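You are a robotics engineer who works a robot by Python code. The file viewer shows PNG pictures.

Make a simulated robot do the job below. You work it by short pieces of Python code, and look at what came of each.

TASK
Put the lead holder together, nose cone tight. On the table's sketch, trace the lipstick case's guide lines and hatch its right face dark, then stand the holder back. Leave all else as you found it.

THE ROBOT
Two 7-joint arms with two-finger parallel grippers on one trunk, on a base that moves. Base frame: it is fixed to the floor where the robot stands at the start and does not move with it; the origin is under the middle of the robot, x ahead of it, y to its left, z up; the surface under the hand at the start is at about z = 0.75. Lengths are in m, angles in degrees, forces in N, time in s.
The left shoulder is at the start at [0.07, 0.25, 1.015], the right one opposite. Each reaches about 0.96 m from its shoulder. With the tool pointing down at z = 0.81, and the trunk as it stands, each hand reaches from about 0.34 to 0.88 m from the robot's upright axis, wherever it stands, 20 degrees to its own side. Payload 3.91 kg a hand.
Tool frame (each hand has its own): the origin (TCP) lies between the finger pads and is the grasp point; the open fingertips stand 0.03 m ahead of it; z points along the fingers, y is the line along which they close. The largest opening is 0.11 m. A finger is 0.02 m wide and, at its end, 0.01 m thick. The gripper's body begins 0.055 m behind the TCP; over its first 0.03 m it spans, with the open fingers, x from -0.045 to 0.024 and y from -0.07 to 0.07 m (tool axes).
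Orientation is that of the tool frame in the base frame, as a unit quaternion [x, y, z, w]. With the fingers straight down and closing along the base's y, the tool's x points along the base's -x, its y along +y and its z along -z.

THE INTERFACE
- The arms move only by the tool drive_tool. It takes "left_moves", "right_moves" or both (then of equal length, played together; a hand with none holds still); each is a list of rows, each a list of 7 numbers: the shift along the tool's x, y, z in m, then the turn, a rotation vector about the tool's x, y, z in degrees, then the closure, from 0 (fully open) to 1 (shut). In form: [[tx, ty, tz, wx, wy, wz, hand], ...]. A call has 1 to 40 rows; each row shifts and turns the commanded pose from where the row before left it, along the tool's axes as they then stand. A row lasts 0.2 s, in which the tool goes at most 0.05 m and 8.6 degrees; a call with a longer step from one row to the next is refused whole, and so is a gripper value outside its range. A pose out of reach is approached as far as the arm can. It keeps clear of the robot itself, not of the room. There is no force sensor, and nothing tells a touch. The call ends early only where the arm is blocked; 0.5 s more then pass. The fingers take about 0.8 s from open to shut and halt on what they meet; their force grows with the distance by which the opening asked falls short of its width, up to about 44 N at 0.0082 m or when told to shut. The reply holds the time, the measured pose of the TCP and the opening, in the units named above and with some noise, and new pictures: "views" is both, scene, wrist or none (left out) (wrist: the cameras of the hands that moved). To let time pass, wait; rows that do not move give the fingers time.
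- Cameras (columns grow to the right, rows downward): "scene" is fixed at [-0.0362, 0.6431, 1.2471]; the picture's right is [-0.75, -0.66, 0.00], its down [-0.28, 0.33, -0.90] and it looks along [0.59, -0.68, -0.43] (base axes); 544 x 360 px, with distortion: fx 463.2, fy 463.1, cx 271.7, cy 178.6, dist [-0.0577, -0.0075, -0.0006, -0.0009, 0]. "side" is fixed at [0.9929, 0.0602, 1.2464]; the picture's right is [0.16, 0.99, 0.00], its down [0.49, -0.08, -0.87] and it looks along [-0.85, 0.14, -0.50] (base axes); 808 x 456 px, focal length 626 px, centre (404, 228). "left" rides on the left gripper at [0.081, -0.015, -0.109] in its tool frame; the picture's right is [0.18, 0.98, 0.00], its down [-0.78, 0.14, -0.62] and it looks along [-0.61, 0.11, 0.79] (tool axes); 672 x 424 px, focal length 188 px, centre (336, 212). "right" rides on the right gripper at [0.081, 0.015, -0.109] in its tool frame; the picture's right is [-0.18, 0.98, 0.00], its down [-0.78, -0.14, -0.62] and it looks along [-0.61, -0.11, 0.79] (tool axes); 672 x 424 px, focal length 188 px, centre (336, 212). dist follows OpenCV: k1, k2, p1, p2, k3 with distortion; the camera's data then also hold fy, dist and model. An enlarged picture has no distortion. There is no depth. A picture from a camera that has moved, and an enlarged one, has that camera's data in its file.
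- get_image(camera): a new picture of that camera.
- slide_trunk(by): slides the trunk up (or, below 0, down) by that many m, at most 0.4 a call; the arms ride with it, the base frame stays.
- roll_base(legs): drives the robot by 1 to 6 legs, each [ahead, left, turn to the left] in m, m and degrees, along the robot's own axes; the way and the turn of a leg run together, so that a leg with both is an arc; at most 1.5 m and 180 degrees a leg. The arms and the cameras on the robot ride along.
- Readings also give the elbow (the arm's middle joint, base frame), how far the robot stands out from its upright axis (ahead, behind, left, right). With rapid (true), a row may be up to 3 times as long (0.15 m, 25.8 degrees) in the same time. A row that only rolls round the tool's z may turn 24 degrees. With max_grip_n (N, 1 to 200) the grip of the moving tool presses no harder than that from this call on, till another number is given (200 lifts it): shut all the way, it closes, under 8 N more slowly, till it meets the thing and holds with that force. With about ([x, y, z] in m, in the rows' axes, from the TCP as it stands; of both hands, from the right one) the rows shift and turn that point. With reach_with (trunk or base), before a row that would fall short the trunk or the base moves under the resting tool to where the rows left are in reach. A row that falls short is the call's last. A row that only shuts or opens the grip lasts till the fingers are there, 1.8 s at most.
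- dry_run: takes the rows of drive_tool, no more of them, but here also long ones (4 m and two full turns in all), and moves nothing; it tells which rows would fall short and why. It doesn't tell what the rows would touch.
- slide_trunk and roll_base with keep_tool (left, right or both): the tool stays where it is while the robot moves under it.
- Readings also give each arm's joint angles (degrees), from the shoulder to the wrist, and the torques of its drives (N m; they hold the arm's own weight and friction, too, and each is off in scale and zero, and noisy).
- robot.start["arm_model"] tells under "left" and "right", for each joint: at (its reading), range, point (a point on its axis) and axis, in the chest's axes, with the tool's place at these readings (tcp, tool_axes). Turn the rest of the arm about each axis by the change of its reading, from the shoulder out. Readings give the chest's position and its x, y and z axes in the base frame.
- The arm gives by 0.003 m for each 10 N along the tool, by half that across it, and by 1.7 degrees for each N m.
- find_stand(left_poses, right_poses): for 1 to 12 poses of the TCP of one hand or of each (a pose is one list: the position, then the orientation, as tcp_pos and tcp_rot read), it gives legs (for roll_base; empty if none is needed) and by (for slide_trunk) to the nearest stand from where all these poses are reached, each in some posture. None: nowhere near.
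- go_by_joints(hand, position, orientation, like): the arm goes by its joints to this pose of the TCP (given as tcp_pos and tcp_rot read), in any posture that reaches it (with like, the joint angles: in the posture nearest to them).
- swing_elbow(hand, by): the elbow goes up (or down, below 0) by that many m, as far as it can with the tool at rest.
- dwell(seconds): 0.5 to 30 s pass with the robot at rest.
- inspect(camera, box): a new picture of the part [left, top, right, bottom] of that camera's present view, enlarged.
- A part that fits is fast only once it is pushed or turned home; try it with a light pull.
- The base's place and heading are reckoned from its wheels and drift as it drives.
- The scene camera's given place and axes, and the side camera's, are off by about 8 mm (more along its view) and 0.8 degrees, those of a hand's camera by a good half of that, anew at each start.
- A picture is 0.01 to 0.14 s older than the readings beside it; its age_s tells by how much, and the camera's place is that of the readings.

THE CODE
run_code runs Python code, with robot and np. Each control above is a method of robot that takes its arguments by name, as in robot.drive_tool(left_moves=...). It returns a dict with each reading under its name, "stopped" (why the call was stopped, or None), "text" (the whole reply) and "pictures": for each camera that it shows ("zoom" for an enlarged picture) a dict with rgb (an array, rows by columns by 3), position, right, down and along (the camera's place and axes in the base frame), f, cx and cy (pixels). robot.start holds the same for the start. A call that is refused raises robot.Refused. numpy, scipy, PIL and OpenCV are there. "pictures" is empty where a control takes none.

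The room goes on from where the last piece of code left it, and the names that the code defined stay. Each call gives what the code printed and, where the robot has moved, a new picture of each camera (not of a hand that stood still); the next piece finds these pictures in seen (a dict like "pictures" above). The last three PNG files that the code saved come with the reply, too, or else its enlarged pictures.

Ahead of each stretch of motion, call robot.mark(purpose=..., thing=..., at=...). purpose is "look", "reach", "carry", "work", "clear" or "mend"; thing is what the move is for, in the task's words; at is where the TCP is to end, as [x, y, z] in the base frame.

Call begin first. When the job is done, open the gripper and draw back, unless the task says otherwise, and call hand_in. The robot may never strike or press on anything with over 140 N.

Request:
begin()

```text
The code runs in /workdir/runs/start0.
time_s: 0.0
left_tcp_pos: [0.3765, 0.3924, 0.9637]
left_tcp_rot: [0.0, 1.0, -0.001, -0.002]
left_gripper_width: 0.1101
left_joint angles: [64.1, 79.5, -35.1, 130.1, 106.2, -115.1, 51.9]
left_joint torques: [10.77, 7.85, 6.98, -1.47, 0.04, -0.02, 0.02]
left_elbow: [0.1504, 0.6393, 0.9916]
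right_tcp_pos: [0.5776, -0.0252, 0.9921]
right_tcp_rot: [0.0, 1.0, 0.0, -0.001]
right_gripper_width: 0.1102
right_joint angles: [92.7, 16.8, -68.0, 89.3, -87.6, 112.7, -106.5]
right_joint torques: [24.48, 2.08, 10.78, 3.8, -0.17, -0.48, -0.26]
right_elbow: [0.4586, -0.3484, 1.0414]
trunk travel left (down, up): [-0.45, 0.49]
robot x, y, heading: [0.0016, 0.0034, -0.0]
stands out: [0.626, 0.29, 0.722, 0.425]
chest position: [0.0049, 0.0016, 1.0146]
chest axes: [[1.0, 0.0, -0.0034], [0.0, 1.0, -0.0014], [0.0034, 0.0014, 1.0]]
at 0 s; pictures: scene, right, left, side
```

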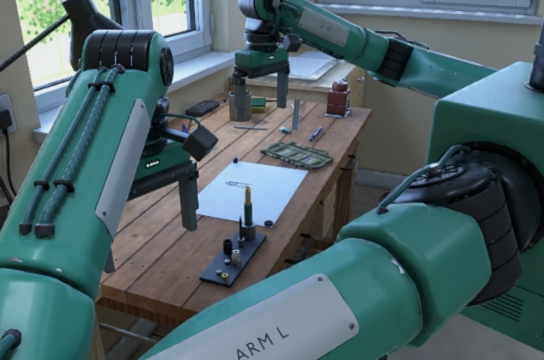

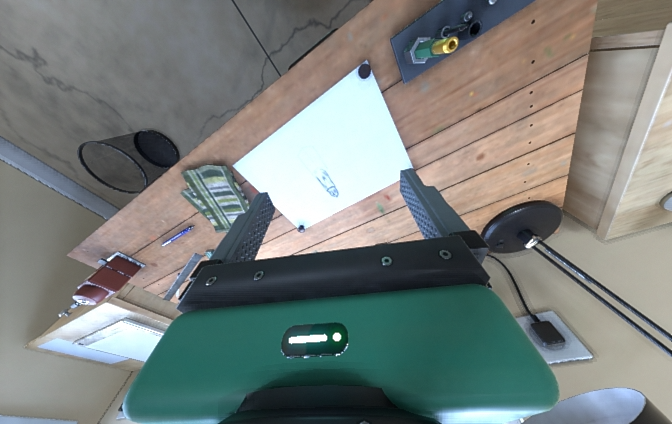

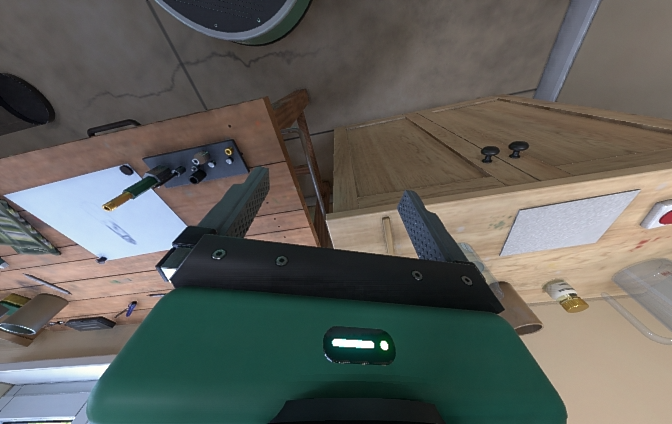

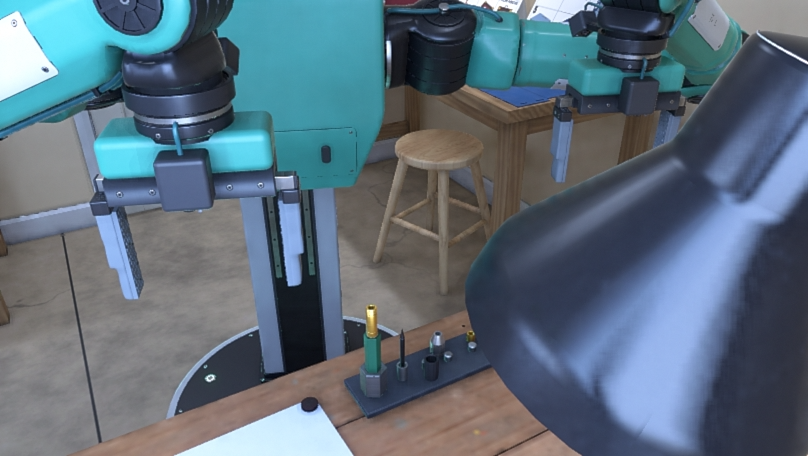

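```python
from PIL import Image
import cv2
print(robot.start.keys())
print(robot.start['arm_model'])
def zoom(cam, box, name):
    r = robot.inspect(camera=cam, box=box)
    p = r['pictures']['zoom']
    Image.fromarray(p['rgb']).save(name)
    return p
z1=zoom('side',[335,290,495,430],'a.png')
z2=zoom('scene',[185,170,305,295],'b.png')
z3=zoom('right',[380,0,520,100],'c.png')
print({k:v for k,v in z1.items() if k!='rgb'}, z1['rgb'].shape)
```

```text
dict_keys(['stopped', 'text', 'time_s', 'left_tcp_pos', 'left_tcp_rot', 'left_gripper_width', 'left_joint angles', 'left_joint torques', 'left_elbow', 'right_tcp_pos', 'right_tcp_rot', 'right_gripper_width', 'right_joint angles', 'right_joint torques', 'right_elbow', 'trunk travel left (down, up)', 'robot x, y, heading', 'stands out', 'chest position', 'chest axes', 'pictures', 'arm_model'])
{'left': {'at': [64.08, 79.53, -35.1, 130.09, 106.15, -115.09, 51.93], 'range': [[-66.0, 170.0], [-23.0, 147.0], [-147.0, 147.0], [2.0, 144.0], [-164.0, 164.0], [-115.0, 115.0], [-172.0, 172.0]], 'point': [[0.0665, 0.1729, 0.0008], [0.0665, 0.2485, 0.0009], [0.0862, 0.3666, -0.0084], [0.1493, 0.6398, -0.0202], [0.2287, 0.569, 0.0354], [0.3686, 0.3894, 0.1425], [0.3689, 0.3895, 0.0875]], 'axis': [[0.0, -1.0, -0.0014], [0.434, -0.0013, 0.9009], [-0.1637, -0.9835, 0.0774], [0.4753, -0.1474, -0.8674], [-0.556, 0.7138, -0.4259], [-0.7872, -0.6166, -0.0058], [-0.0058, -0.002, 1.0]], 'slides': [False, False, False, False, False, False, False], 'tcp': [0.3697, 0.3898, -0.0475], 'tool_axes': [[-1.0, -0.0001, -0.0058], [-0.0001, 1.0, 0.002], [0.0058, 0.002, -1.0]]}, 'right': {'at': [92.67, 16.8, -68.0, 89.34, -87.64, 112.72, -106.51], 'range': [[-66.0, 170.0], [-23.0, 147.0], [-147.0, 147.0], [2.0, 144.0], [-164.0, 164.0], [-115.0, 115.0], [-172.0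, 172.0]], 'point': [[0.0665, -0.1759, 0.0003], [0.0665, -0.2515, 0.0002], [0.1812, -0.2862, 0.0059], [0.4539, -0.3494, 0.027], [0.5038, -0.2508, 0.0739], [0.5692, -0.0284, 0.1719], [0.5695, -0.0283, 0.1169]], 'axis': [[0.0, -1.0, -0.0014], [0.05, 0.0014, -0.9987], [0.9561, -0.2892, 0.0475], [-0.1546, -0.36, 0.9201], [0.2599, 0.8837, 0.3894], [-0.9588, 0.2842, -0.005], [0.0058, 0.0018, -1.0]], 'slides': [False, False, False, False, False, False, False], 'tcp': [0.5703, -0.0281, -0.0181], 'tool_axes': [[-1.0, 0.0, -0.0058], [0.0, 1.0, 0.0018], [0.0058, 0.0018, -1.0]]}}
{'position': array([0.9929, 0.0602, 1.2464]), 'right': array([0.1616, 0.9869, 0.    ]), 'down': array([ 0.4935, -0.0808, -0.866 ]), 'along': array([-0.8546,  0.1399, -0.5   ]), 'f': 2040.4, 'cx': 368.2, 'cy': -201.9, 'age_s': 0.09} (456, 808, 3)
at 0 s; pictures: a.png, b.png, c.png
```

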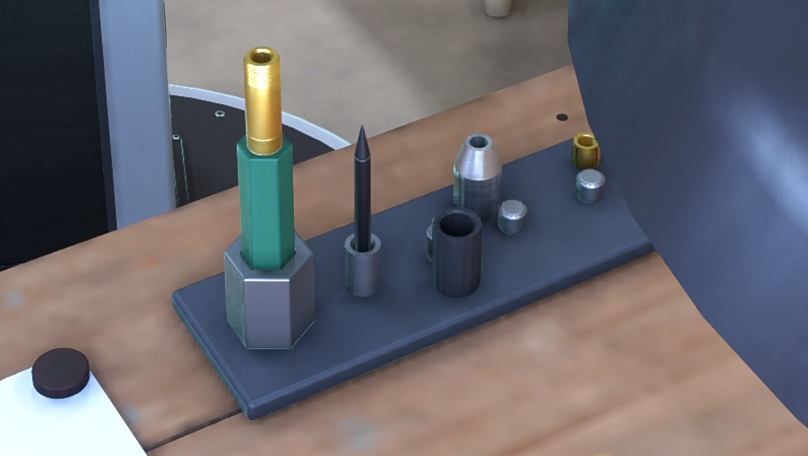

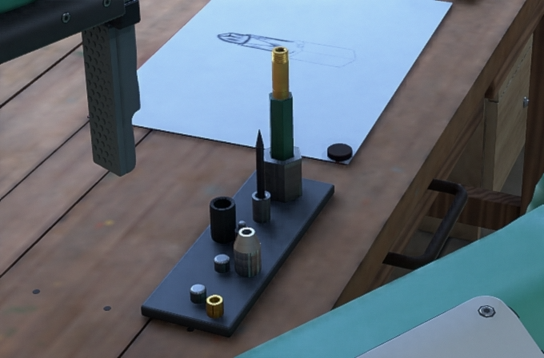

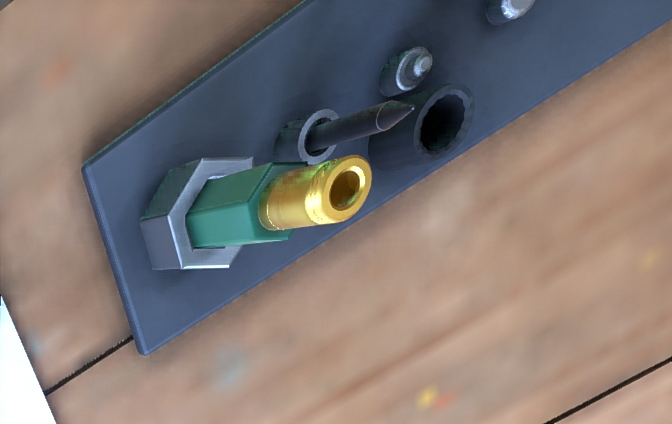

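```python
z1=zoom('side',[395,320,485,390],'a.png')
z2=zoom('left',[135,130,255,205],'b.png')
z3=zoom('scene',[200,215,280,290],'c.png')
```

```text
at 0 s; pictures: a.png, b.png, c.png
```

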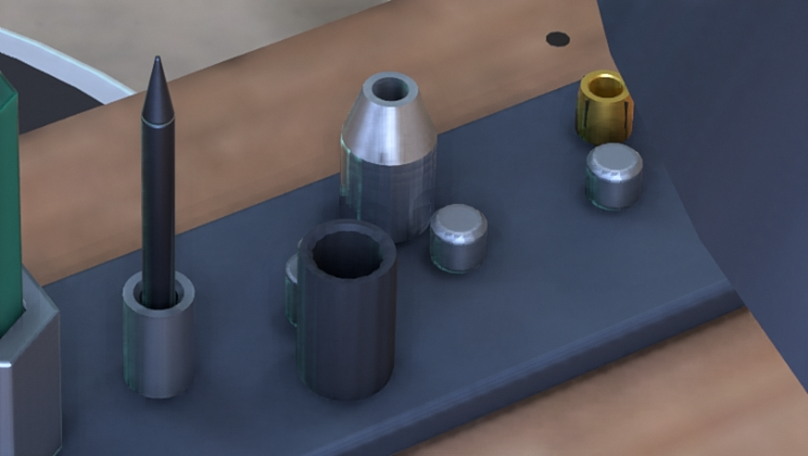

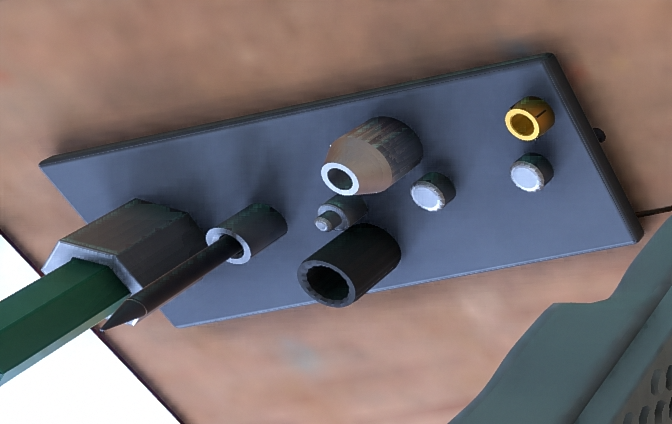

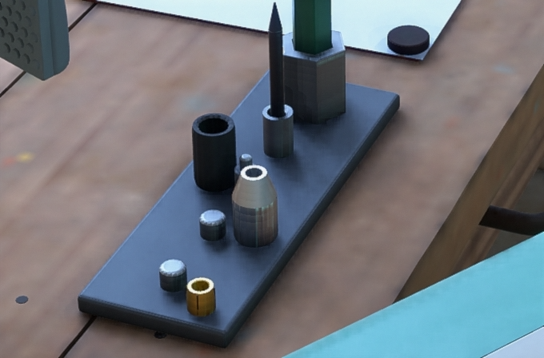

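```python
z4=zoom('right',[280,130,370,210],'a.png')
z5=zoom('right',[220,50,430,240],'b.png')
z6=zoom('scene',[205,165,285,205],'c.png')
```

```text
at 0 s; pictures: a.png, b.png, c.png
```

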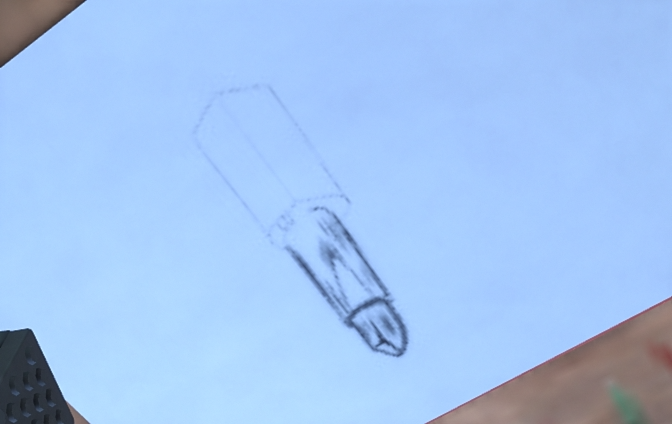

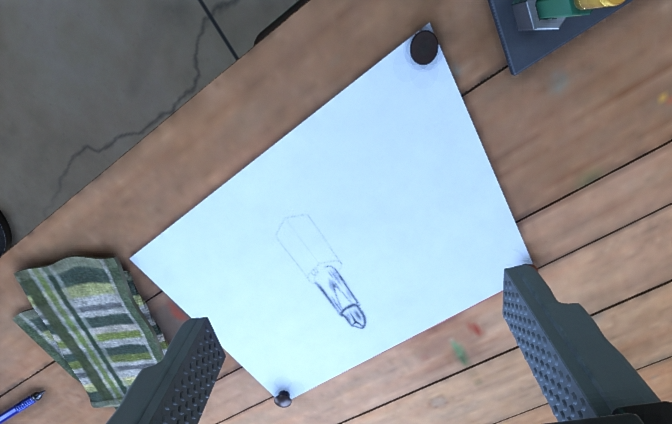

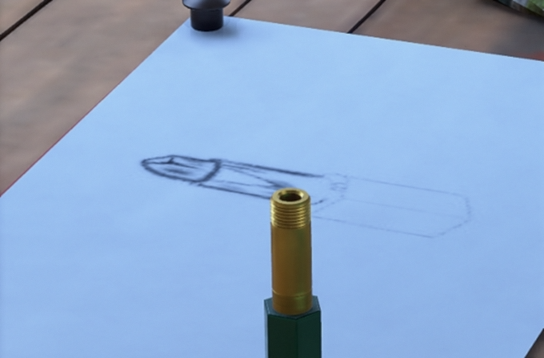

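```python
from scipy.spatial.transform import Rotation as Rot
def ray(p,u,v):
    if 'dist' in p and p.get('dist') is not None:
        K=np.array([[p['f'],0,p['cx']],[0,p.get('fy',p['f']),p['cy']],[0,0,1]])
        xy=cv2.undistortPoints(np.array([[[u,v]]],float),K,np.array(p['dist'],float))[0,0]
        x,y=xy
    else:
        x=(u-p['cx'])/p['f']; y=(v-p['cy'])/p['f']
    d=np.array(p['along'])+x*np.array(p['right'])+y*np.array(p['down'])
    return np.array(p['position'],float), d/np.linalg.norm(d)
def proj(p,X):
    d=np.asarray(X,float)-np.array(p['position'])
    z=d@np.array(p['along'])
    return np.stack([p['cx']+p['f']*(d@np.array(p['right']))/z, p['cy']+p['f']*(d@np.array(p['down']))/z],-1)
def tri(obs):
    A=np.zeros((3,3));b=np.zeros(3);rs=[]
    for p,u,v in obs:
        o,d=ray(p,u,v);M=np.eye(3)-np.outer(d,d);A+=M;b+=M@o;rs.append((o,d))
    X=np.linalg.solve(A,b)
    return X,[float(np.linalg.norm(np.cross(X-o,d)).round(4)) for o,d in rs]
def onz(p,u,v,z):
    o,d=ray(p,u,v);return o+d*(z-o[2])/d[2]
np.set_printoptions(precision=4,suppress=True)
S0=zoom('side',[335,290,495,430],'a.png')
L0=zoom('left',[95,125,255,225],'b.png')
R0=zoom('right',[385,0,545,100],'c.png')
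for p in (S0,L0,R0): print({k:v for k,v in p.items() if k!='rgb'})
```

```text
{'position': array([0.9929, 0.0602, 1.2464]), 'right': array([0.1616, 0.9869, 0.    ]), 'down': array([ 0.4935, -0.0808, -0.866 ]), 'along': array([-0.8546,  0.1399, -0.5   ]), 'f': 2040.4, 'cx': 368.2, 'cy': -201.9, 'age_s': 0.09}
{'position': array([0.2965, 0.3767, 1.0727]), 'right': array([-0.1784,  0.984 , -0.0012]), 'down': array([0.7759, 0.1414, 0.6146]), 'along': array([ 0.605 ,  0.1087, -0.7888]), 'f': 787.7, 'cx': 1012.2, 'cy': 367.4, 'age_s': 0.041}
{'position': array([ 0.4972, -0.0099,  1.1008]), 'right': array([ 0.1775,  0.9841, -0.002 ]), 'down': array([ 0.7765, -0.1388,  0.6147]), 'along': array([ 0.6047, -0.1107, -0.7888]), 'f': 787.7, 'cx': -205.8, 'cy': 890.4, 'age_s': 0.045}
at 0 s; pictures: a.png, b.png, c.png
```

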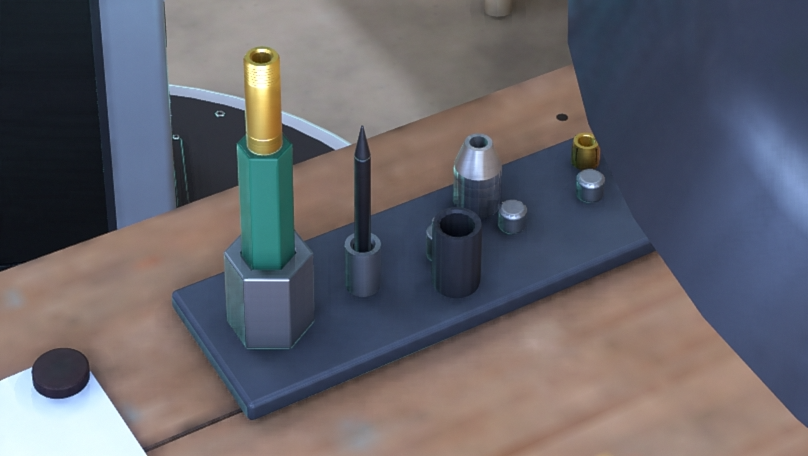

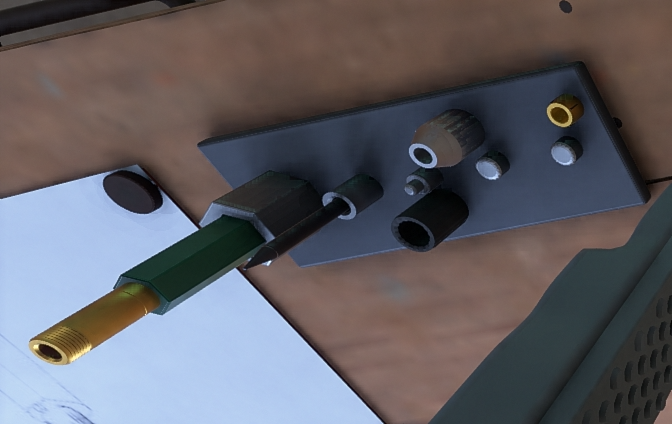

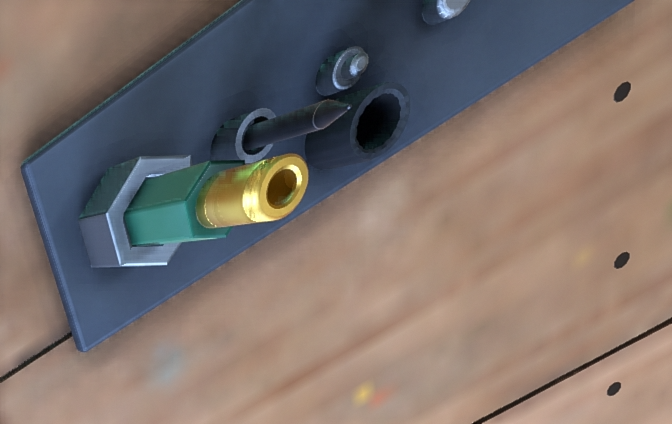

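```python
C0=zoom('scene',[185,170,305,295],'c.png')
pts={
'stem':[(S0,261.5,55),(L0,48,351),(R0,283,186),(C0,280.5,50)],
'leadtip':[(S0,362.5,125),(L0,245,267),(R0,351,106),(C0,260,129)],
'sleeve':[(S0,457,222),(L0,413,233),(R0,379,120),(C0,222,203)],
'cone':[(S0,478.5,141.5),(L0,423,156),(C0,247,232)],
'collet':[(S0,586,139.5),(L0,561,114),(C0,214.5,299)],
'peg3':[(S0,590.5,177),(L0,564,154),(C0,198,289)],
'peg2':[(S0,512.5,207),(L0,489,168),(C0,221.5,259)],
'peg1':[(L0,410,190),(R0,358,62),(C0,242,223)],
'leadsock':[(S0,363,243),(L0,339,205),(R0,255,135),(C0,261,195)],
'corner1':[(S0,173,293),(L0,197,145),(R0,22,164),(C0,334,183)],
'corner2':[(S0,251,410),(L0,301,265),(R0,82,351)],
'magnet':[(S0,61,366),(L0,131,192),(C0,340,149)],
}
for k,o in pts.items():
    print(k,*tri(o))
    for i in range(len(o)):
        for j in range(i+1,len(o)):
            print('    ',i,j,*tri([o[i],o[j]]))
```

```text
stem [0.4984 0.1026 0.8686] [0.0061, 0.0038, 0.0046, 0.0041]
     0 1 [0.4981 0.1062 0.8727] [0.0029, 0.0029]
     0 2 [0.4996 0.1039 0.8683] [0.0051, 0.0051]
     0 3 [0.4926 0.1075 0.8675] [0.0019, 0.0019]
     1 2 [0.501  0.0979 0.8697] [0.0003, 0.0003]
     1 3 [0.517  0.0785 0.8522] [0.0027, 0.0027]
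     2 3 [0.4998 0.0997 0.8637] [0.0013, 0.0013]
leadtip [0.4865 0.1352 0.8277] [0.0063, 0.0029, 0.0044, 0.0034]
     0 1 [0.4862 0.1388 0.8317] [0.003, 0.003]
     0 2 [0.4875 0.1369 0.8271] [0.0051, 0.0051]
     0 3 [0.4816 0.1398 0.8275] [0.0026, 0.0026]
     1 2 [0.4889 0.131  0.8276] [0.0001, 0.0001]
     1 3 [0.5014 0.1162 0.8116] [0.0009, 0.0009]
     2 3 [0.4878 0.1322 0.8236] [0.0012, 0.0012]
sleeve [0.4903 0.1662 0.7854] [0.0064, 0.0027, 0.0046, 0.0027]
     0 1 [0.4901 0.1694 0.7897] [0.003, 0.003]
     0 2 [0.4907 0.1679 0.7844] [0.0054, 0.0054]
     0 3 [0.4862 0.1708 0.7858] [0.0025, 0.0025]
     1 2 [0.4924 0.1622 0.7845] [0.0005, 0.0005]
     1 3 [0.5015 0.1533 0.772 ] [0.0003, 0.0003]
     2 3 [0.4916 0.1633 0.7812] [0.0004, 0.0004]
cone [0.4514 0.1837 0.79  ] [0.0041, 0.0037, 0.0033]
     0 1 [0.4536 0.1842 0.7921] [0.0032, 0.0032]
     0 2 [0.4493 0.1856 0.7882] [0.0028, 0.0028]
     1 2 [0.4616 0.17   0.7761] [0.0003, 0.0003]
collet [0.4351 0.2271 0.7719] [0.0043, 0.0028, 0.0027]
     0 1 [0.4367 0.2278 0.7731] [0.0032, 0.0032]
     0 2 [0.4339 0.2287 0.7709] [0.0031, 0.0031]
     1 2 [0.4394 0.2202 0.7647] [0.0002, 0.0002]
peg3 [0.4526 0.2243 0.7693] [0.0042, 0.003, 0.0031]
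     0 1 [0.4545 0.225  0.7709] [0.0031, 0.0031]
     0 2 [0.451  0.2261 0.7681] [0.0031, 0.0031]
     1 2 [0.459  0.2158 0.7597] [0.0004, 0.0004]
peg2 [0.4638 0.1938 0.7695] [0.0039, 0.0033, 0.0029]
     0 1 [0.4657 0.1943 0.7714] [0.003, 0.003]
     0 2 [0.4621 0.1957 0.7679] [0.0027, 0.0027]
     1 2 [0.4727 0.1826 0.7572] [0.0, 0.0]
peg1 [0.4782 0.1591 0.7719] [0.0021, 0.0005, 0.0019]
     0 1 [0.4785 0.1587 0.7741] [0.0007, 0.0007]
     0 2 [0.4873 0.1497 0.761 ] [0.0003, 0.0003]
     1 2 [0.4774 0.1599 0.7706] [0.0004, 0.0004]
leadsock [0.4869 0.135  0.7779] [0.0066, 0.003, 0.0048, 0.0029]
     0 1 [0.4868 0.1385 0.7825] [0.0031, 0.0031]
     0 2 [0.4874 0.1364 0.7772] [0.0056, 0.0056]
     0 3 [0.4826 0.1398 0.7781] [0.0025, 0.0025]
     1 2 [0.4891 0.1306 0.7773] [0.0004, 0.0004]
     1 3 [0.4988 0.1199 0.7633] [0.0008, 0.0008]
     2 3 [0.4883 0.1318 0.7733] [0.0005, 0.0005]
corner1 [0.4802 0.0712 0.7596] [0.0068, 0.0029, 0.0054, 0.0029]
     0 1 [0.4803 0.0755 0.7641] [0.0031, 0.0031]
     0 2 [0.481  0.0721 0.7596] [0.006, 0.006]
     0 3 [0.4761 0.0762 0.7594] [0.0023, 0.0023]
     1 2 [0.4824 0.0664 0.7588] [0.0004, 0.0004]
     1 3 [0.4901 0.0561 0.7464] [0.0013, 0.0013]
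     2 3 [0.4817 0.0672 0.7542] [0.0002, 0.0002]
corner2 [0.5356 0.0918 0.7607] [0.0061, 0.0017, 0.0049]
     0 1 [0.5346 0.0953 0.7628] [0.0032, 0.0032]
     0 2 [0.5353 0.0929 0.7584] [0.0054, 0.0054]
     1 2 [0.5367 0.0876 0.7586] [0.0006, 0.0006]
magnet [0.5055 0.0373 0.7614] [0.0028, 0.004, 0.0034]
     0 1 [0.5078 0.038  0.764 ] [0.0025, 0.0025]
     0 2 [0.5034 0.0384 0.7587] [0.0017, 0.0017]
     1 2 [0.5212 0.0146 0.7435] [0.0017, 0.0017]
at 0 s; pictures: c.png
```

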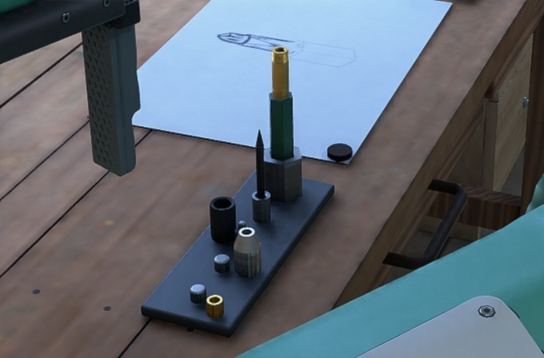

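```python
LF1=zoom('left',[200,150,312,220],'a.png')
LF2=zoom('left',[370,175,482,245],'b.png')
SF1=zoom('side',[70,190,320,320],'c.png')
r=robot.get_image(camera='scene')
print(r.keys())
print({k:v for k,v in r['pictures']['scene'].items() if k!='rgb'})
print(r['text'])
```

```text
dict_keys(['stopped', 'text', 'taken', 'pictures'])
{'position': array([-0.0362,  0.6431,  1.2471]), 'right': array([-0.7522, -0.6589,  0.    ]), 'down': array([-0.285 ,  0.3253, -0.9016]), 'along': array([ 0.5941, -0.6782, -0.4325]), 'f': 463.2, 'cx': 271.7, 'cy': 178.6, 'fy': 463.1, 'dist': array([-0.0577, -0.0075, -0.0006, -0.0009,  0.    ]), 'model': 'radial', 'age_s': 0.069}
taken
at 0 s; pictures: a.png, b.png, c.png
```

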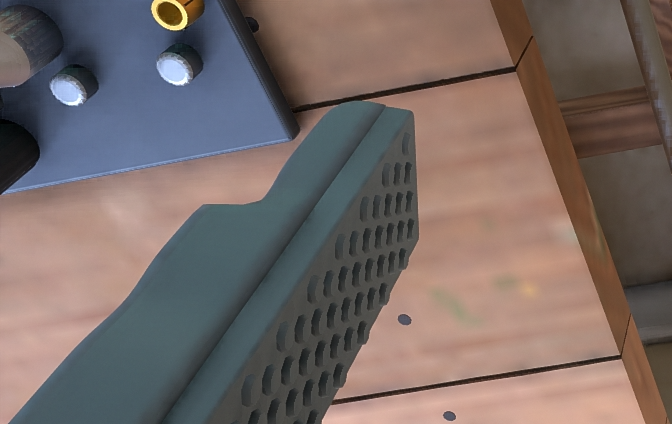

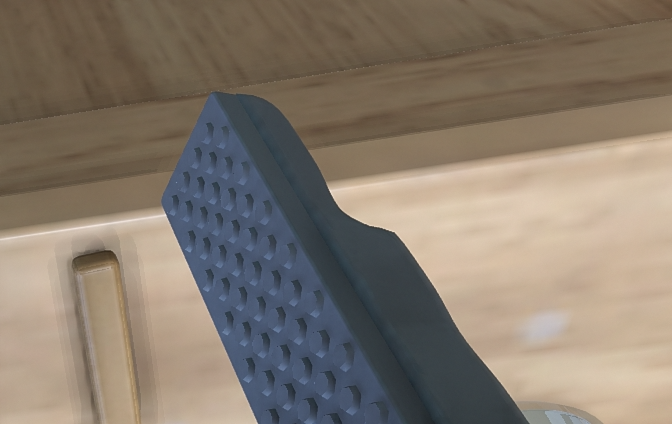

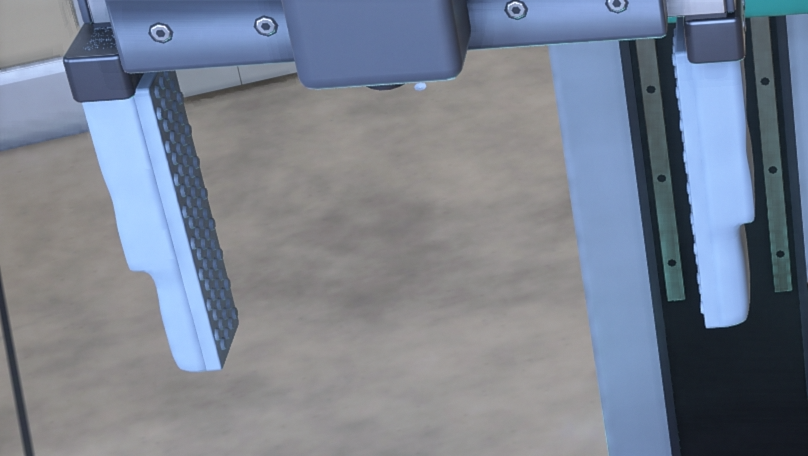

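```python
def pose(r,h): return np.array(r[h+'_tcp_pos']), Rot.from_quat(r[h+'_tcp_rot']).as_matrix()
PL,RL=pose(robot.start,'left'); PR,RR=pose(robot.start,'right')
for nm,p,y in (('LF1',LF1,-.055),('LF2',LF2,.055)):
    for x in (.01,-.01):
        print(nm,x,proj(p,PL+RL@np.array([x,y,.03])))
for y in(-.055,.055):
    for x in (.01,-.01):
        print('SF1',x,y,proj(SF1,PR+RR@np.array([x,y,.03])))
RF1=zoom('right',[190,175,302,245],'a.png')
RF2=zoom('right',[360,150,472,220],'b.png')
for nm,p,y in (('RF1',RF1,-.055),('RF2',RF2,.055)):
    for x in (.01,-.01):
        print(nm,x,proj(p,PR+RR@np.array([x,y,.03])))
SF2=zoom('side',[530,90,700,190],'c.png')
for y in(-.055,.055):
    for x in (.01,-.01):
        print('SF2',x,y,proj(SF2,PL+RL@np.array([x,y,.03])))
print(RL.T@(LF1['position']-PL), RR.T@(RF1['position']-PR))
```

```text
LF1 0.01 [426.7463  94.1897]
LF1 -0.01 [431.2518 224.5089]
LF2 0.01 [199.237   74.1238]
LF2 -0.01 [147.3237 186.0444]
SF1 0.01 -0.055 [215.944  339.0548]
SF1 -0.01 -0.055 [198.4596 389.0383]
SF1 0.01 0.055 [680.7983 297.078 ]
SF1 -0.01 0.055 [680.2551 343.9937]
RF1 0.01 [478.4679  76.9507]
RF1 -0.01 [529.7687 188.8689]
RF2 0.01 [251.3484  98.3556]
RF2 -0.01 [246.3444 228.5764]
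SF2 0.01 -0.055 [115.4373 391.1026]
SF2 -0.01 -0.055 [144.4788 425.2055]
SF2 0.01 0.055 [517.1386 362.7462]
SF2 -0.01 0.055 [554.9597 395.4606]
[ 0.0804 -0.0159 -0.1086] [ 0.0806  0.0153 -0.1085]
at 0 s; pictures: a.png, b.png, c.png
```

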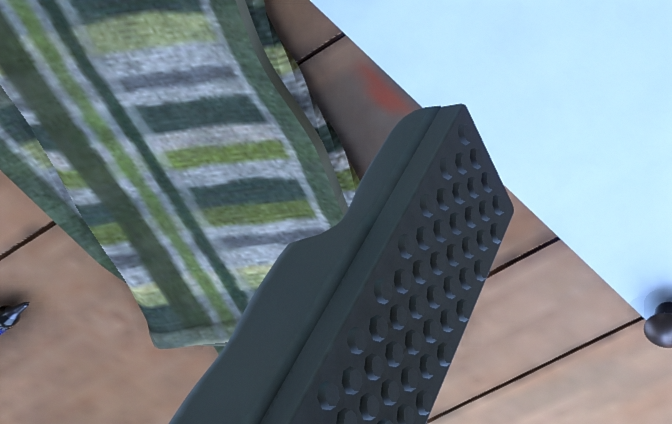

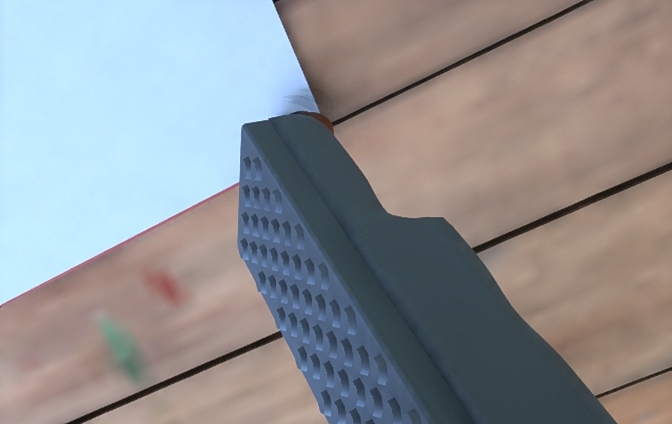

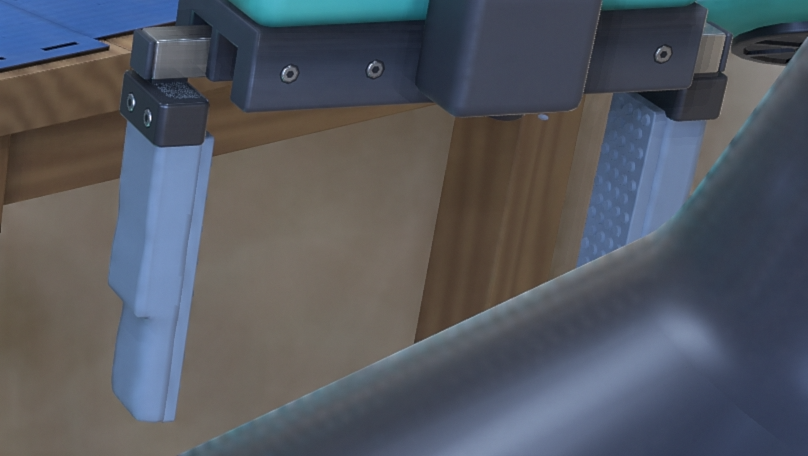

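```python
SZ={'side':(808,456),'scene':(544,360),'left':(672,424),'right':(672,424)}
def full(cam): return robot.get_image(camera=cam)['pictures'][cam]
def zat(cam,u,v,k=6,name=None):
    W,H=SZ[cam]; w=W/k; h=H/k
    l=int(round(min(max(u-w/2,0),W-w))); t=int(round(min(max(v-h/2,0),H-h)))
    p=robot.inspect(camera=cam,box=[l,t,min(W,int(round(l+w))),min(H,int(round(t+h)))])['pictures']['zoom']
    p['cam']=cam
    if name: Image.fromarray(p['rgb']).save(name)
    return p
F0={c:full(c) for c in SZ}
for c in F0: F0[c]['cam']=c
for c in F0: print(c,{k:v for k,v in F0[c].items() if k!='rgb'})
Sa=zat('side',390,335,6,'a.png'); Sb=zat('side',400,385,6,'b.png'); Sc=zat('side',440,355,6,'c.png')
print(Sa['f'],Sa['cx'],Sa['cy'])
```

```text
side {'position': array([0.9929, 0.0602, 1.2464]), 'right': array([0.1616, 0.9869, 0.    ]), 'down': array([ 0.4935, -0.0808, -0.866 ]), 'along': array([-0.8546,  0.1399, -0.5   ]), 'f': 626.4, 'cx': 404.0, 'cy': 228.0, 'age_s': 0.09, 'cam': 'side'}
scene {'position': array([-0.0362,  0.6431,  1.2471]), 'right': array([-0.7522, -0.6589,  0.    ]), 'down': array([-0.285 ,  0.3253, -0.9016]), 'along': array([ 0.5941, -0.6782, -0.4325]), 'f': 463.2, 'cx': 271.7, 'cy': 178.6, 'fy': 463.1, 'dist': array([-0.0577, -0.0075, -0.0006, -0.0009,  0.    ]), 'model': 'radial', 'age_s': 0.069, 'cam': 'scene'}
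left {'position': array([0.2965, 0.3767, 1.0727]), 'right': array([-0.1784,  0.984 , -0.0012]), 'down': array([0.7759, 0.1414, 0.6146]), 'along': array([ 0.605 ,  0.1087, -0.7888]), 'f': 187.5, 'cx': 336.0, 'cy': 212.0, 'age_s': 0.041, 'cam': 'left'}
right {'position': array([ 0.4972, -0.0099,  1.1008]), 'right': array([ 0.1775,  0.9841, -0.002 ]), 'down': array([ 0.7765, -0.1388,  0.6147]), 'along': array([ 0.6047, -0.1107, -0.7888]), 'f': 187.5, 'cx': 336.0, 'cy': 212.0, 'age_s': 0.045, 'cam': 'right'}
3749.3 484.8 -412.4
at 0 s; pictures: a.png, b.png, c.png
```

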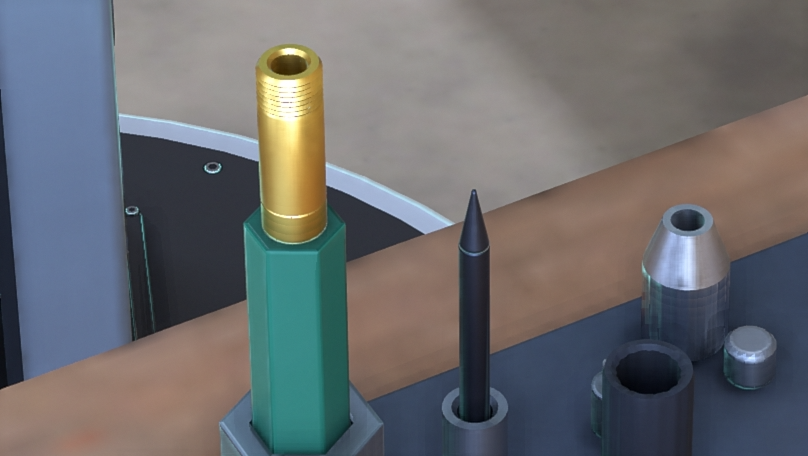

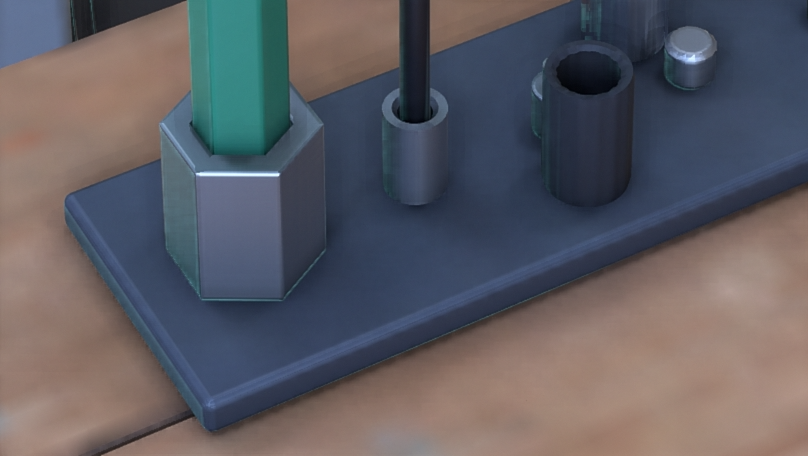

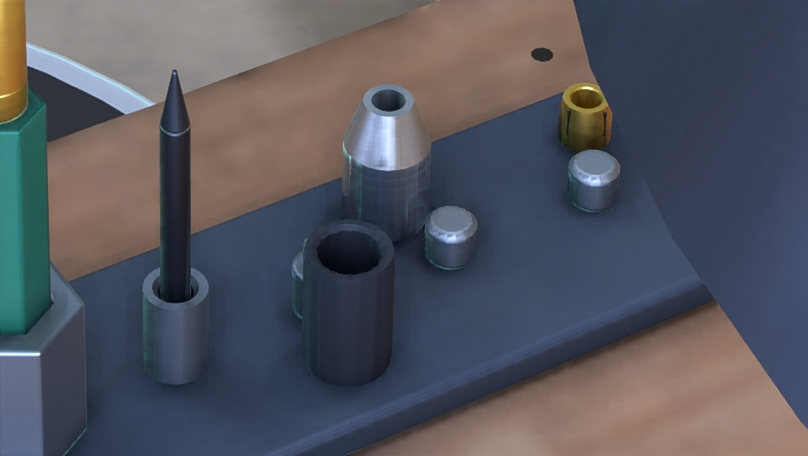

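```python
La=zat('left',145,185,6,'a.png'); Lb=zat('left',205,155,6,'b.png'); Ra=zat('right',440,45,6,'c.png')
```

```text
at 0 s; pictures: a.png, b.png, c.png
```

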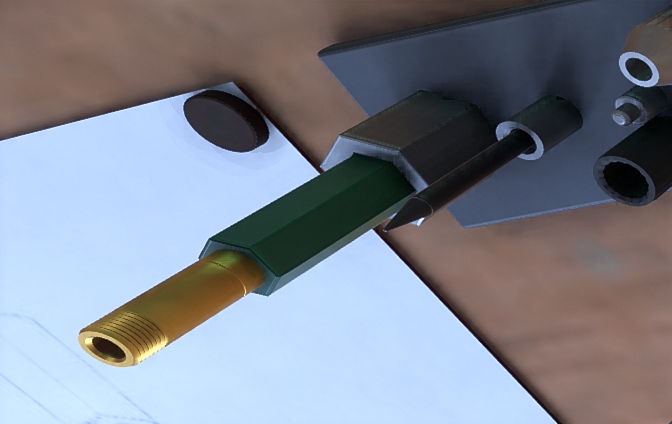

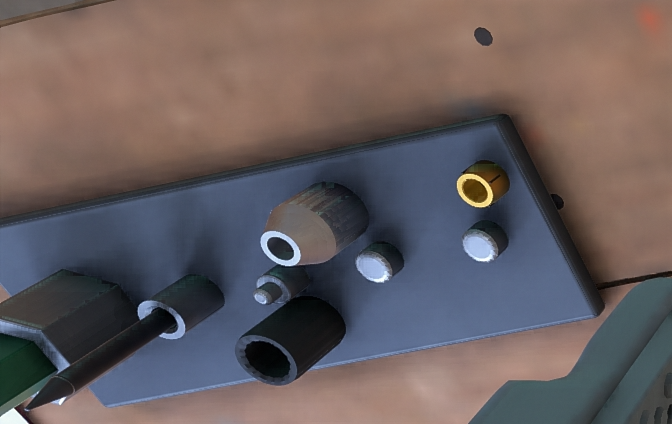

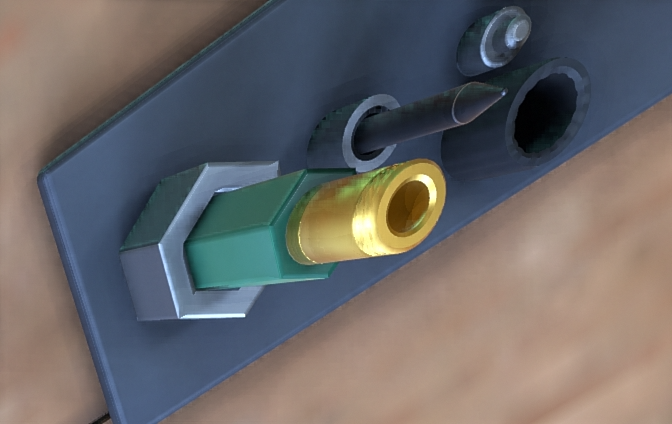

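```python
Ca=zat('scene',250,210,6,'a.png'); Cb=zat('scene',240,258,6,'b.png'); Cc=zat('scene',180,215,6,'c.png')
```

```text
at 0 s; pictures: a.png, b.png, c.png
```

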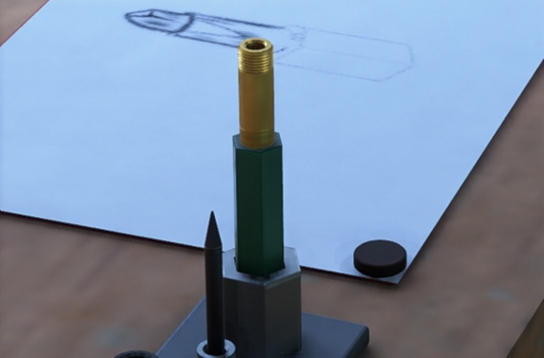

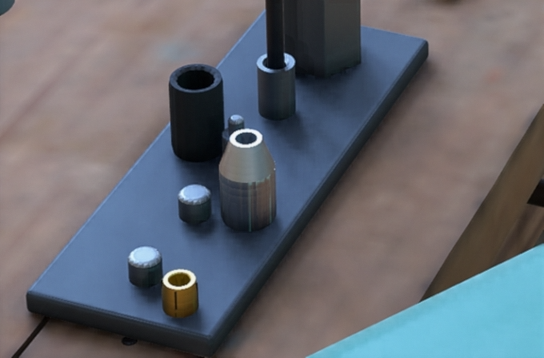

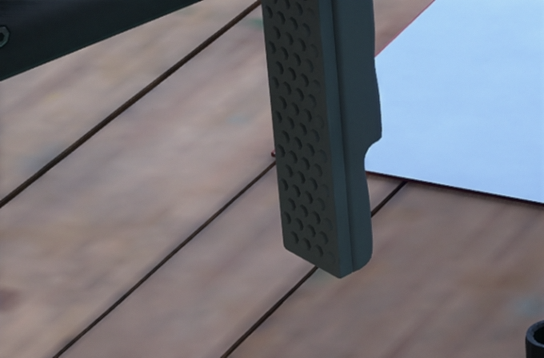

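```python
Cd=zat('scene',262,105,6,'a.png'); Ce=zat('scene',272,170,6,'b.png'); Sd=zat('side',290,415,6,'c.png')
```

```text
at 0 s; pictures: a.png, b.png, c.png
```

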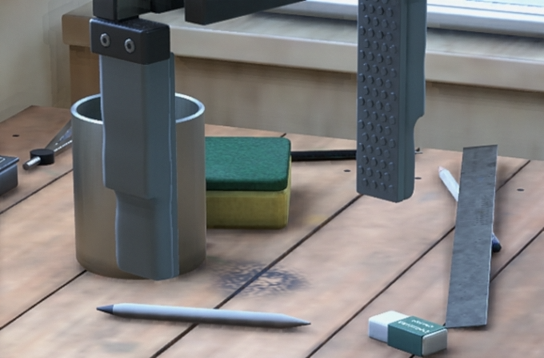

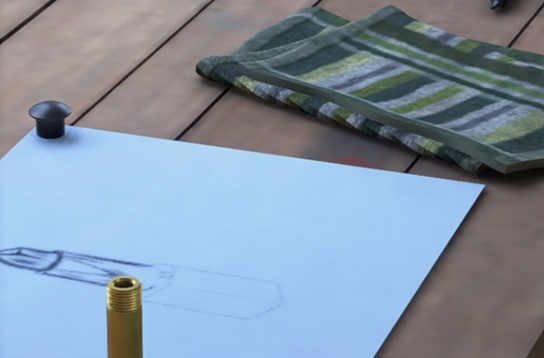

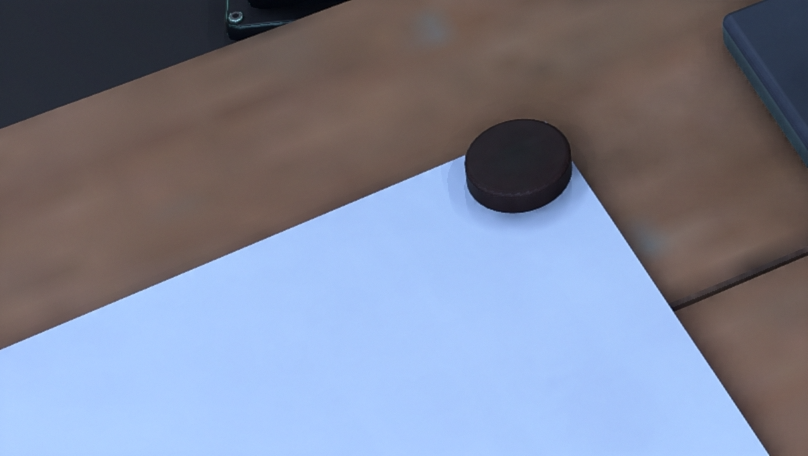

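```python
Rb=zat('right',365,80,6,'a.png'); Rc=zat('right',270,198,6,'b.png'); Lc=zat('left',100,240,6,'c.png')
```

```text
at 0 s; pictures: a.png, b.png, c.png
```

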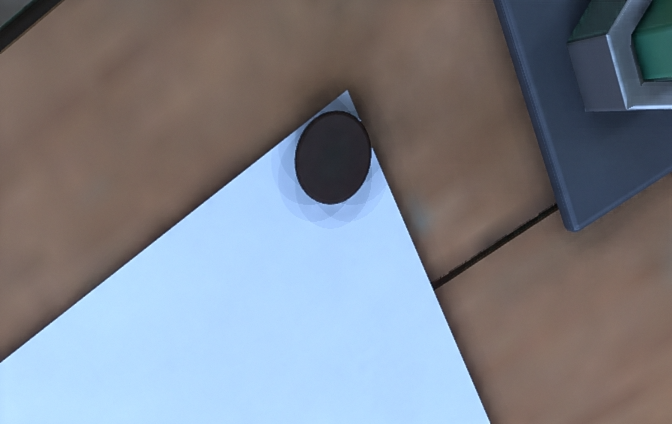

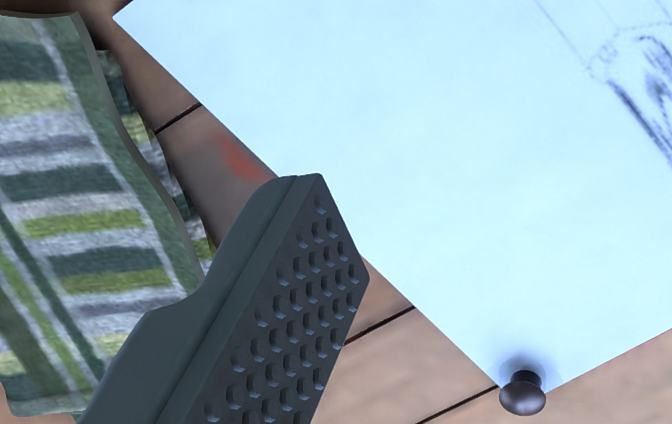

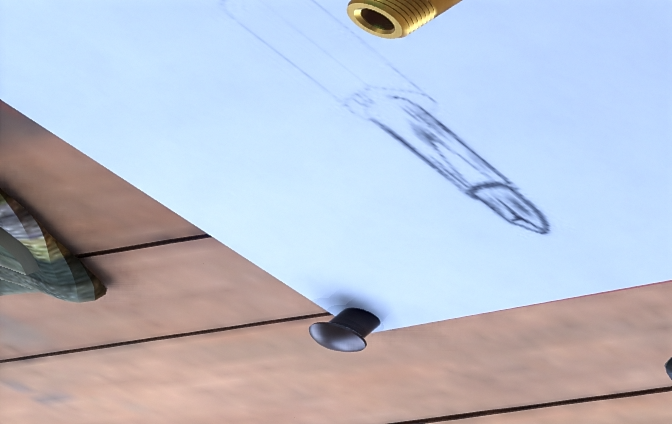

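```python
from scipy.optimize import least_squares
for p,c in ((LF1,'left'),(LF2,'left'),(RF1,'right'),(RF2,'right'),(SF1,'side'),(SF2,'side'),(z4,'right')): p['cam']=c
def camR(p):
    M=np.stack([p['right'],p['down'],p['along']],1); U,_,V=np.linalg.svd(M); return U@V
# nominal mounts (cam in tool)
def nominal(h):
    s=1 if h=='right' else -1
    return None
MT={}
for h,(P,R) in (('left',(PL,RL)),('right',(PR,RR))):
    MT[h]=(R.T@(F0[h]['position']-P), R.T@camR(F0[h]))
    print(h,MT[h])
OBS=[] # (name,pic,u,v,sigma)
def add(name,*o,s=1.2):
    for p,u,v in o: OBS.append((name,p,u,v,s))
add('stem',(Sa,289,61),(La,106,349),(Ra,412.5,206.5),(Ca,255.5,45))
add('leadtip',(Sa,474,190),(La,384.5,230.5),(Ra,506,92),(Ca,212,210.5))
add('sleeve',(Sc,348.5,249),(Lb,266,360),(Ra,548,112),(Cb,195.5,77.5))
add('cone',(Sc,388,101),(Lb,280.5,248),(Cb,245.5,137.5))
add('collet',(Sc,585.5,98),(Lb,475,190.5),(Cb,179.5,278.5))
add('peg3',(Sc,594.5,163),(Lb,479.5,246),(Cb,145,255))
add('peg2',(Sc,451.5,219.5),(Lb,372.5,266),(Cb,195,191.5))
add('peg1',(Lb,260,297),(Ra,521,30),(Cb,236,118))
add('leadsock',(Sc,176,287),(Lb,161.5,320),(Ra,373,133),(Cb,276,63))
add('dot1',(Sc,541.5,54.5),(Lb,483.5,36.5))
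add('pA',(La,234,81),(Rb,347,89.5),(Ca,398,283.5))
add('pk1L',(Sd,674,308),(Rb,434,288))
add('pB',(Rc,113,18),(Ce,485,184.5))
add('pk1R',(Rc,202,103),(Ce,407,172.5))
add('pk2R',(Rc,415,307),(Lc,211,236),(Ce,176,140))
add('pk3R',(Rc,497,387),(Lc,329,315),(Ce,72,125))
add('magnet',(Sd,518,157),(La,222,122),(Ca,380,252),s=2)
FOBS=[] # (pic,hand pose P,R,sx,sy,halfgap,u,v)
def addf(p,P,R,sx,sy,w,u,v): FOBS.append((p,P,R,sx,sy,w/2,u,v))
for a in ((LF1,1,-1,413.5,111),(LF1,-1,-1,418.5,239),(LF2,1,1,214,92),(LF2,-1,1,162,203),(SF2,-1,-1,175,421),(Cc,-1,-1,284,247),(Cc,1,-1,338,279)): addf(a[0],PL,RL,a[1],a[2],.11,a[3],a[4])
for a in ((RF1,1,-1,464,104),(RF1,-1,-1,513.5,210),(RF2,1,1,243.5,124),(RF2,-1,1,238,246),(SF1,1,-1,238,322),(SF1,-1,-1,222,369),(SF1,-1,1,705.5,327),(Cd,-1,-1,357,193),(Cd,1,-1,397,202),(Cd,1,1,178,276)): addf(a[0],PR,RR,a[1],a[2],.11,a[3],a[4])
CAMS=['side','scene','left','right']
DEL={c:np.zeros(6) for c in CAMS}
def fix(p,D=None):
    d=(D or DEL)[p['cam']]; R=camR(p); q=dict(p)
    q['position']=p['position']+R@d[:3]; R2=R@Rot.from_rotvec(d[3:]).as_matrix()
    q['right'],q['down'],q['along']=R2.T
    return q
def BA(verbose=True):
    global DEL,PTS,FG
    names=sorted({o[0] for o in OBS})
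    X0=[tri([(fix(o[1]),o[2],o[3]) for o in OBS if o[0]==n])[0] for n in names]
    x0=np.r_[np.concatenate([DEL[c] for c in CAMS]),0.01,0,0.03,np.ravel(X0)]
    def res(x,show=False):
        D={c:x[6*i:6*i+6] for i,c in enumerate(CAMS)}; fg=x[24:27]; X=dict(zip(names,x[27:].reshape(-1,3)))
        cache={}
        def fx(p):
            if id(p) not in cache: cache[id(p)]=fix(p,D)
            return cache[id(p)]
        r=[]
        for n,p,u,v,s in OBS:
            e=proj(fx(p),X[n])-[u,v]; r+=list(e/s)
            if show and np.abs(e).max()>2: print(n,p['cam'],e)
        for p,P,R,sx,sy,hw,u,v in FOBS:
            e=proj(fx(p),P+R@np.array([sx*fg[0],sy*(hw+fg[1]),fg[2]]))-[u,v]; r+=list(e/2.5)
            if show: print('finger',p['cam'],sx,sy,e)
        for c in CAMS:
            k=1 if c in('side','scene') else .55
            r+=list(D[c][:3]/(.006*k))+list(D[c][3:]/np.radians(.6*k))
        r+=[(fg[0]-.01)/.0005,fg[1]/.0007,(fg[2]-.03)/.0007]
        return np.array(r)
    s=least_squares(res,x0,loss='soft_l1',x_scale=1e-3)
    x=s.x; res(x,verbose)
    DEL={c:x[6*i:6*i+6] for i,c in enumerate(CAMS)}; FG=x[24:27]; PTS=dict(zip(names,x[27:].reshape(-1,3)))
    cov=np.linalg.inv(s.jac.T@s.jac); sd=np.sqrt(np.diag(cov))
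    for c in CAMS: print(c,DEL[c][:3]*1000,np.degrees(DEL[c][3:]))
    print('finger',FG)
    for i,n in enumerate(names): print(n,PTS[n],sd[27+3*i:30+3*i]*1000)
BA()
```

```text
left (array([ 0.0804, -0.0159, -0.1086]), array([[ 0.1784, -0.7735, -0.6081],
       [ 0.984 ,  0.1402,  0.1103],
       [-0.0001, -0.6181,  0.7861]]))
right (array([ 0.0806,  0.0153, -0.1085]), array([[-0.1775, -0.7752, -0.6062],
       [ 0.9841, -0.1388, -0.1107],
       [ 0.0017, -0.6162,  0.7876]]))
pk1R scene [-2.6785  0.0484]
finger left 1 -1 [-0.2446 -0.078 ]
finger left -1 -1 [0.0492 0.0251]
finger left 1 1 [0.1519 0.0015]
finger left -1 1 [ 0.3322 -1.5731]
finger side -1 -1 [-1.255  -0.9034]
finger scene -1 -1 [-2.0313 -0.1004]
finger scene 1 -1 [-0.1376 -1.2258]
finger right 1 -1 [-0.0851 -0.4401]
finger right -1 -1 [ 0.5371 -0.2447]
finger right 1 1 [-0.9488  0.4323]
finger right -1 1 [0.2148 1.6747]
finger side 1 -1 [ 0.9899 -0.3728]
finger side -1 -1 [-0.1122 -0.1331]
finger side -1 1 [0.6573 0.8165]
finger scene -1 -1 [ 0.4557 -0.0854]
finger scene 1 -1 [1.0051 1.3205]
finger scene 1 1 [0.469  0.9865]
side [ 0.2771  3.464  -1.5165] [ 0.0983 -0.6444 -0.3853]
scene [  7.5422   0.4133 -11.7549] [ 0.1707 -0.5454 -0.3428]
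left [-0.9983 -1.6883  3.3324] [0.3381 0.2244 0.2178]
right [ 0.4857 -2.5131 -0.9423] [0.1927 0.3786 0.1614]
finger [0.0097 0.0008 0.0298]
collet [0.4349 0.2242 0.7676] [0.7341 0.4718 0.9578]
cone [0.4517 0.1807 0.7859] [0.6847 0.447  0.9095]
dot1 [0.3993 0.2246 0.7501] [0.7956 0.5261 1.0656]
leadsock [0.4855 0.135  0.7759] [0.7131 0.4498 0.9206]
leadtip [0.4856 0.1349 0.826 ] [0.5426 0.3665 0.8334]
magnet [0.5077 0.0331 0.7565] [0.9323 0.5986 1.1055]
pA [0.4953 0.038  0.7516] [0.8244 0.5348 1.0346]
pB [ 0.6111 -0.2342  0.7523] [1.2238 1.7015 1.82  ]
peg1 [0.4747 0.1629 0.7738] [0.724  0.4912 0.9403]
peg2 [0.4639 0.191  0.7659] [0.7619 0.4711 0.9479]
peg3 [0.4521 0.2219 0.7658] [0.743  0.4715 0.9486]
pk1L [0.5403 0.0582 0.7502] [0.8443 0.5449 1.085 ]
pk1R [ 0.6452 -0.2199  0.7524] [1.3983 1.8209 1.907 ]
pk2R [ 0.7446 -0.1785  0.7524] [1.8552 1.6877 1.9797]
pk3R [ 0.7913 -0.1593  0.7529] [2.0886 1.6514 2.0645]
sleeve [0.4888 0.1662 0.7837] [0.6811 0.4415 0.896 ]
stem [0.4979 0.1022 0.8669] [0.4189 0.3028 0.8015]
at 0 s; pictures: none, as the robot has not moved
```

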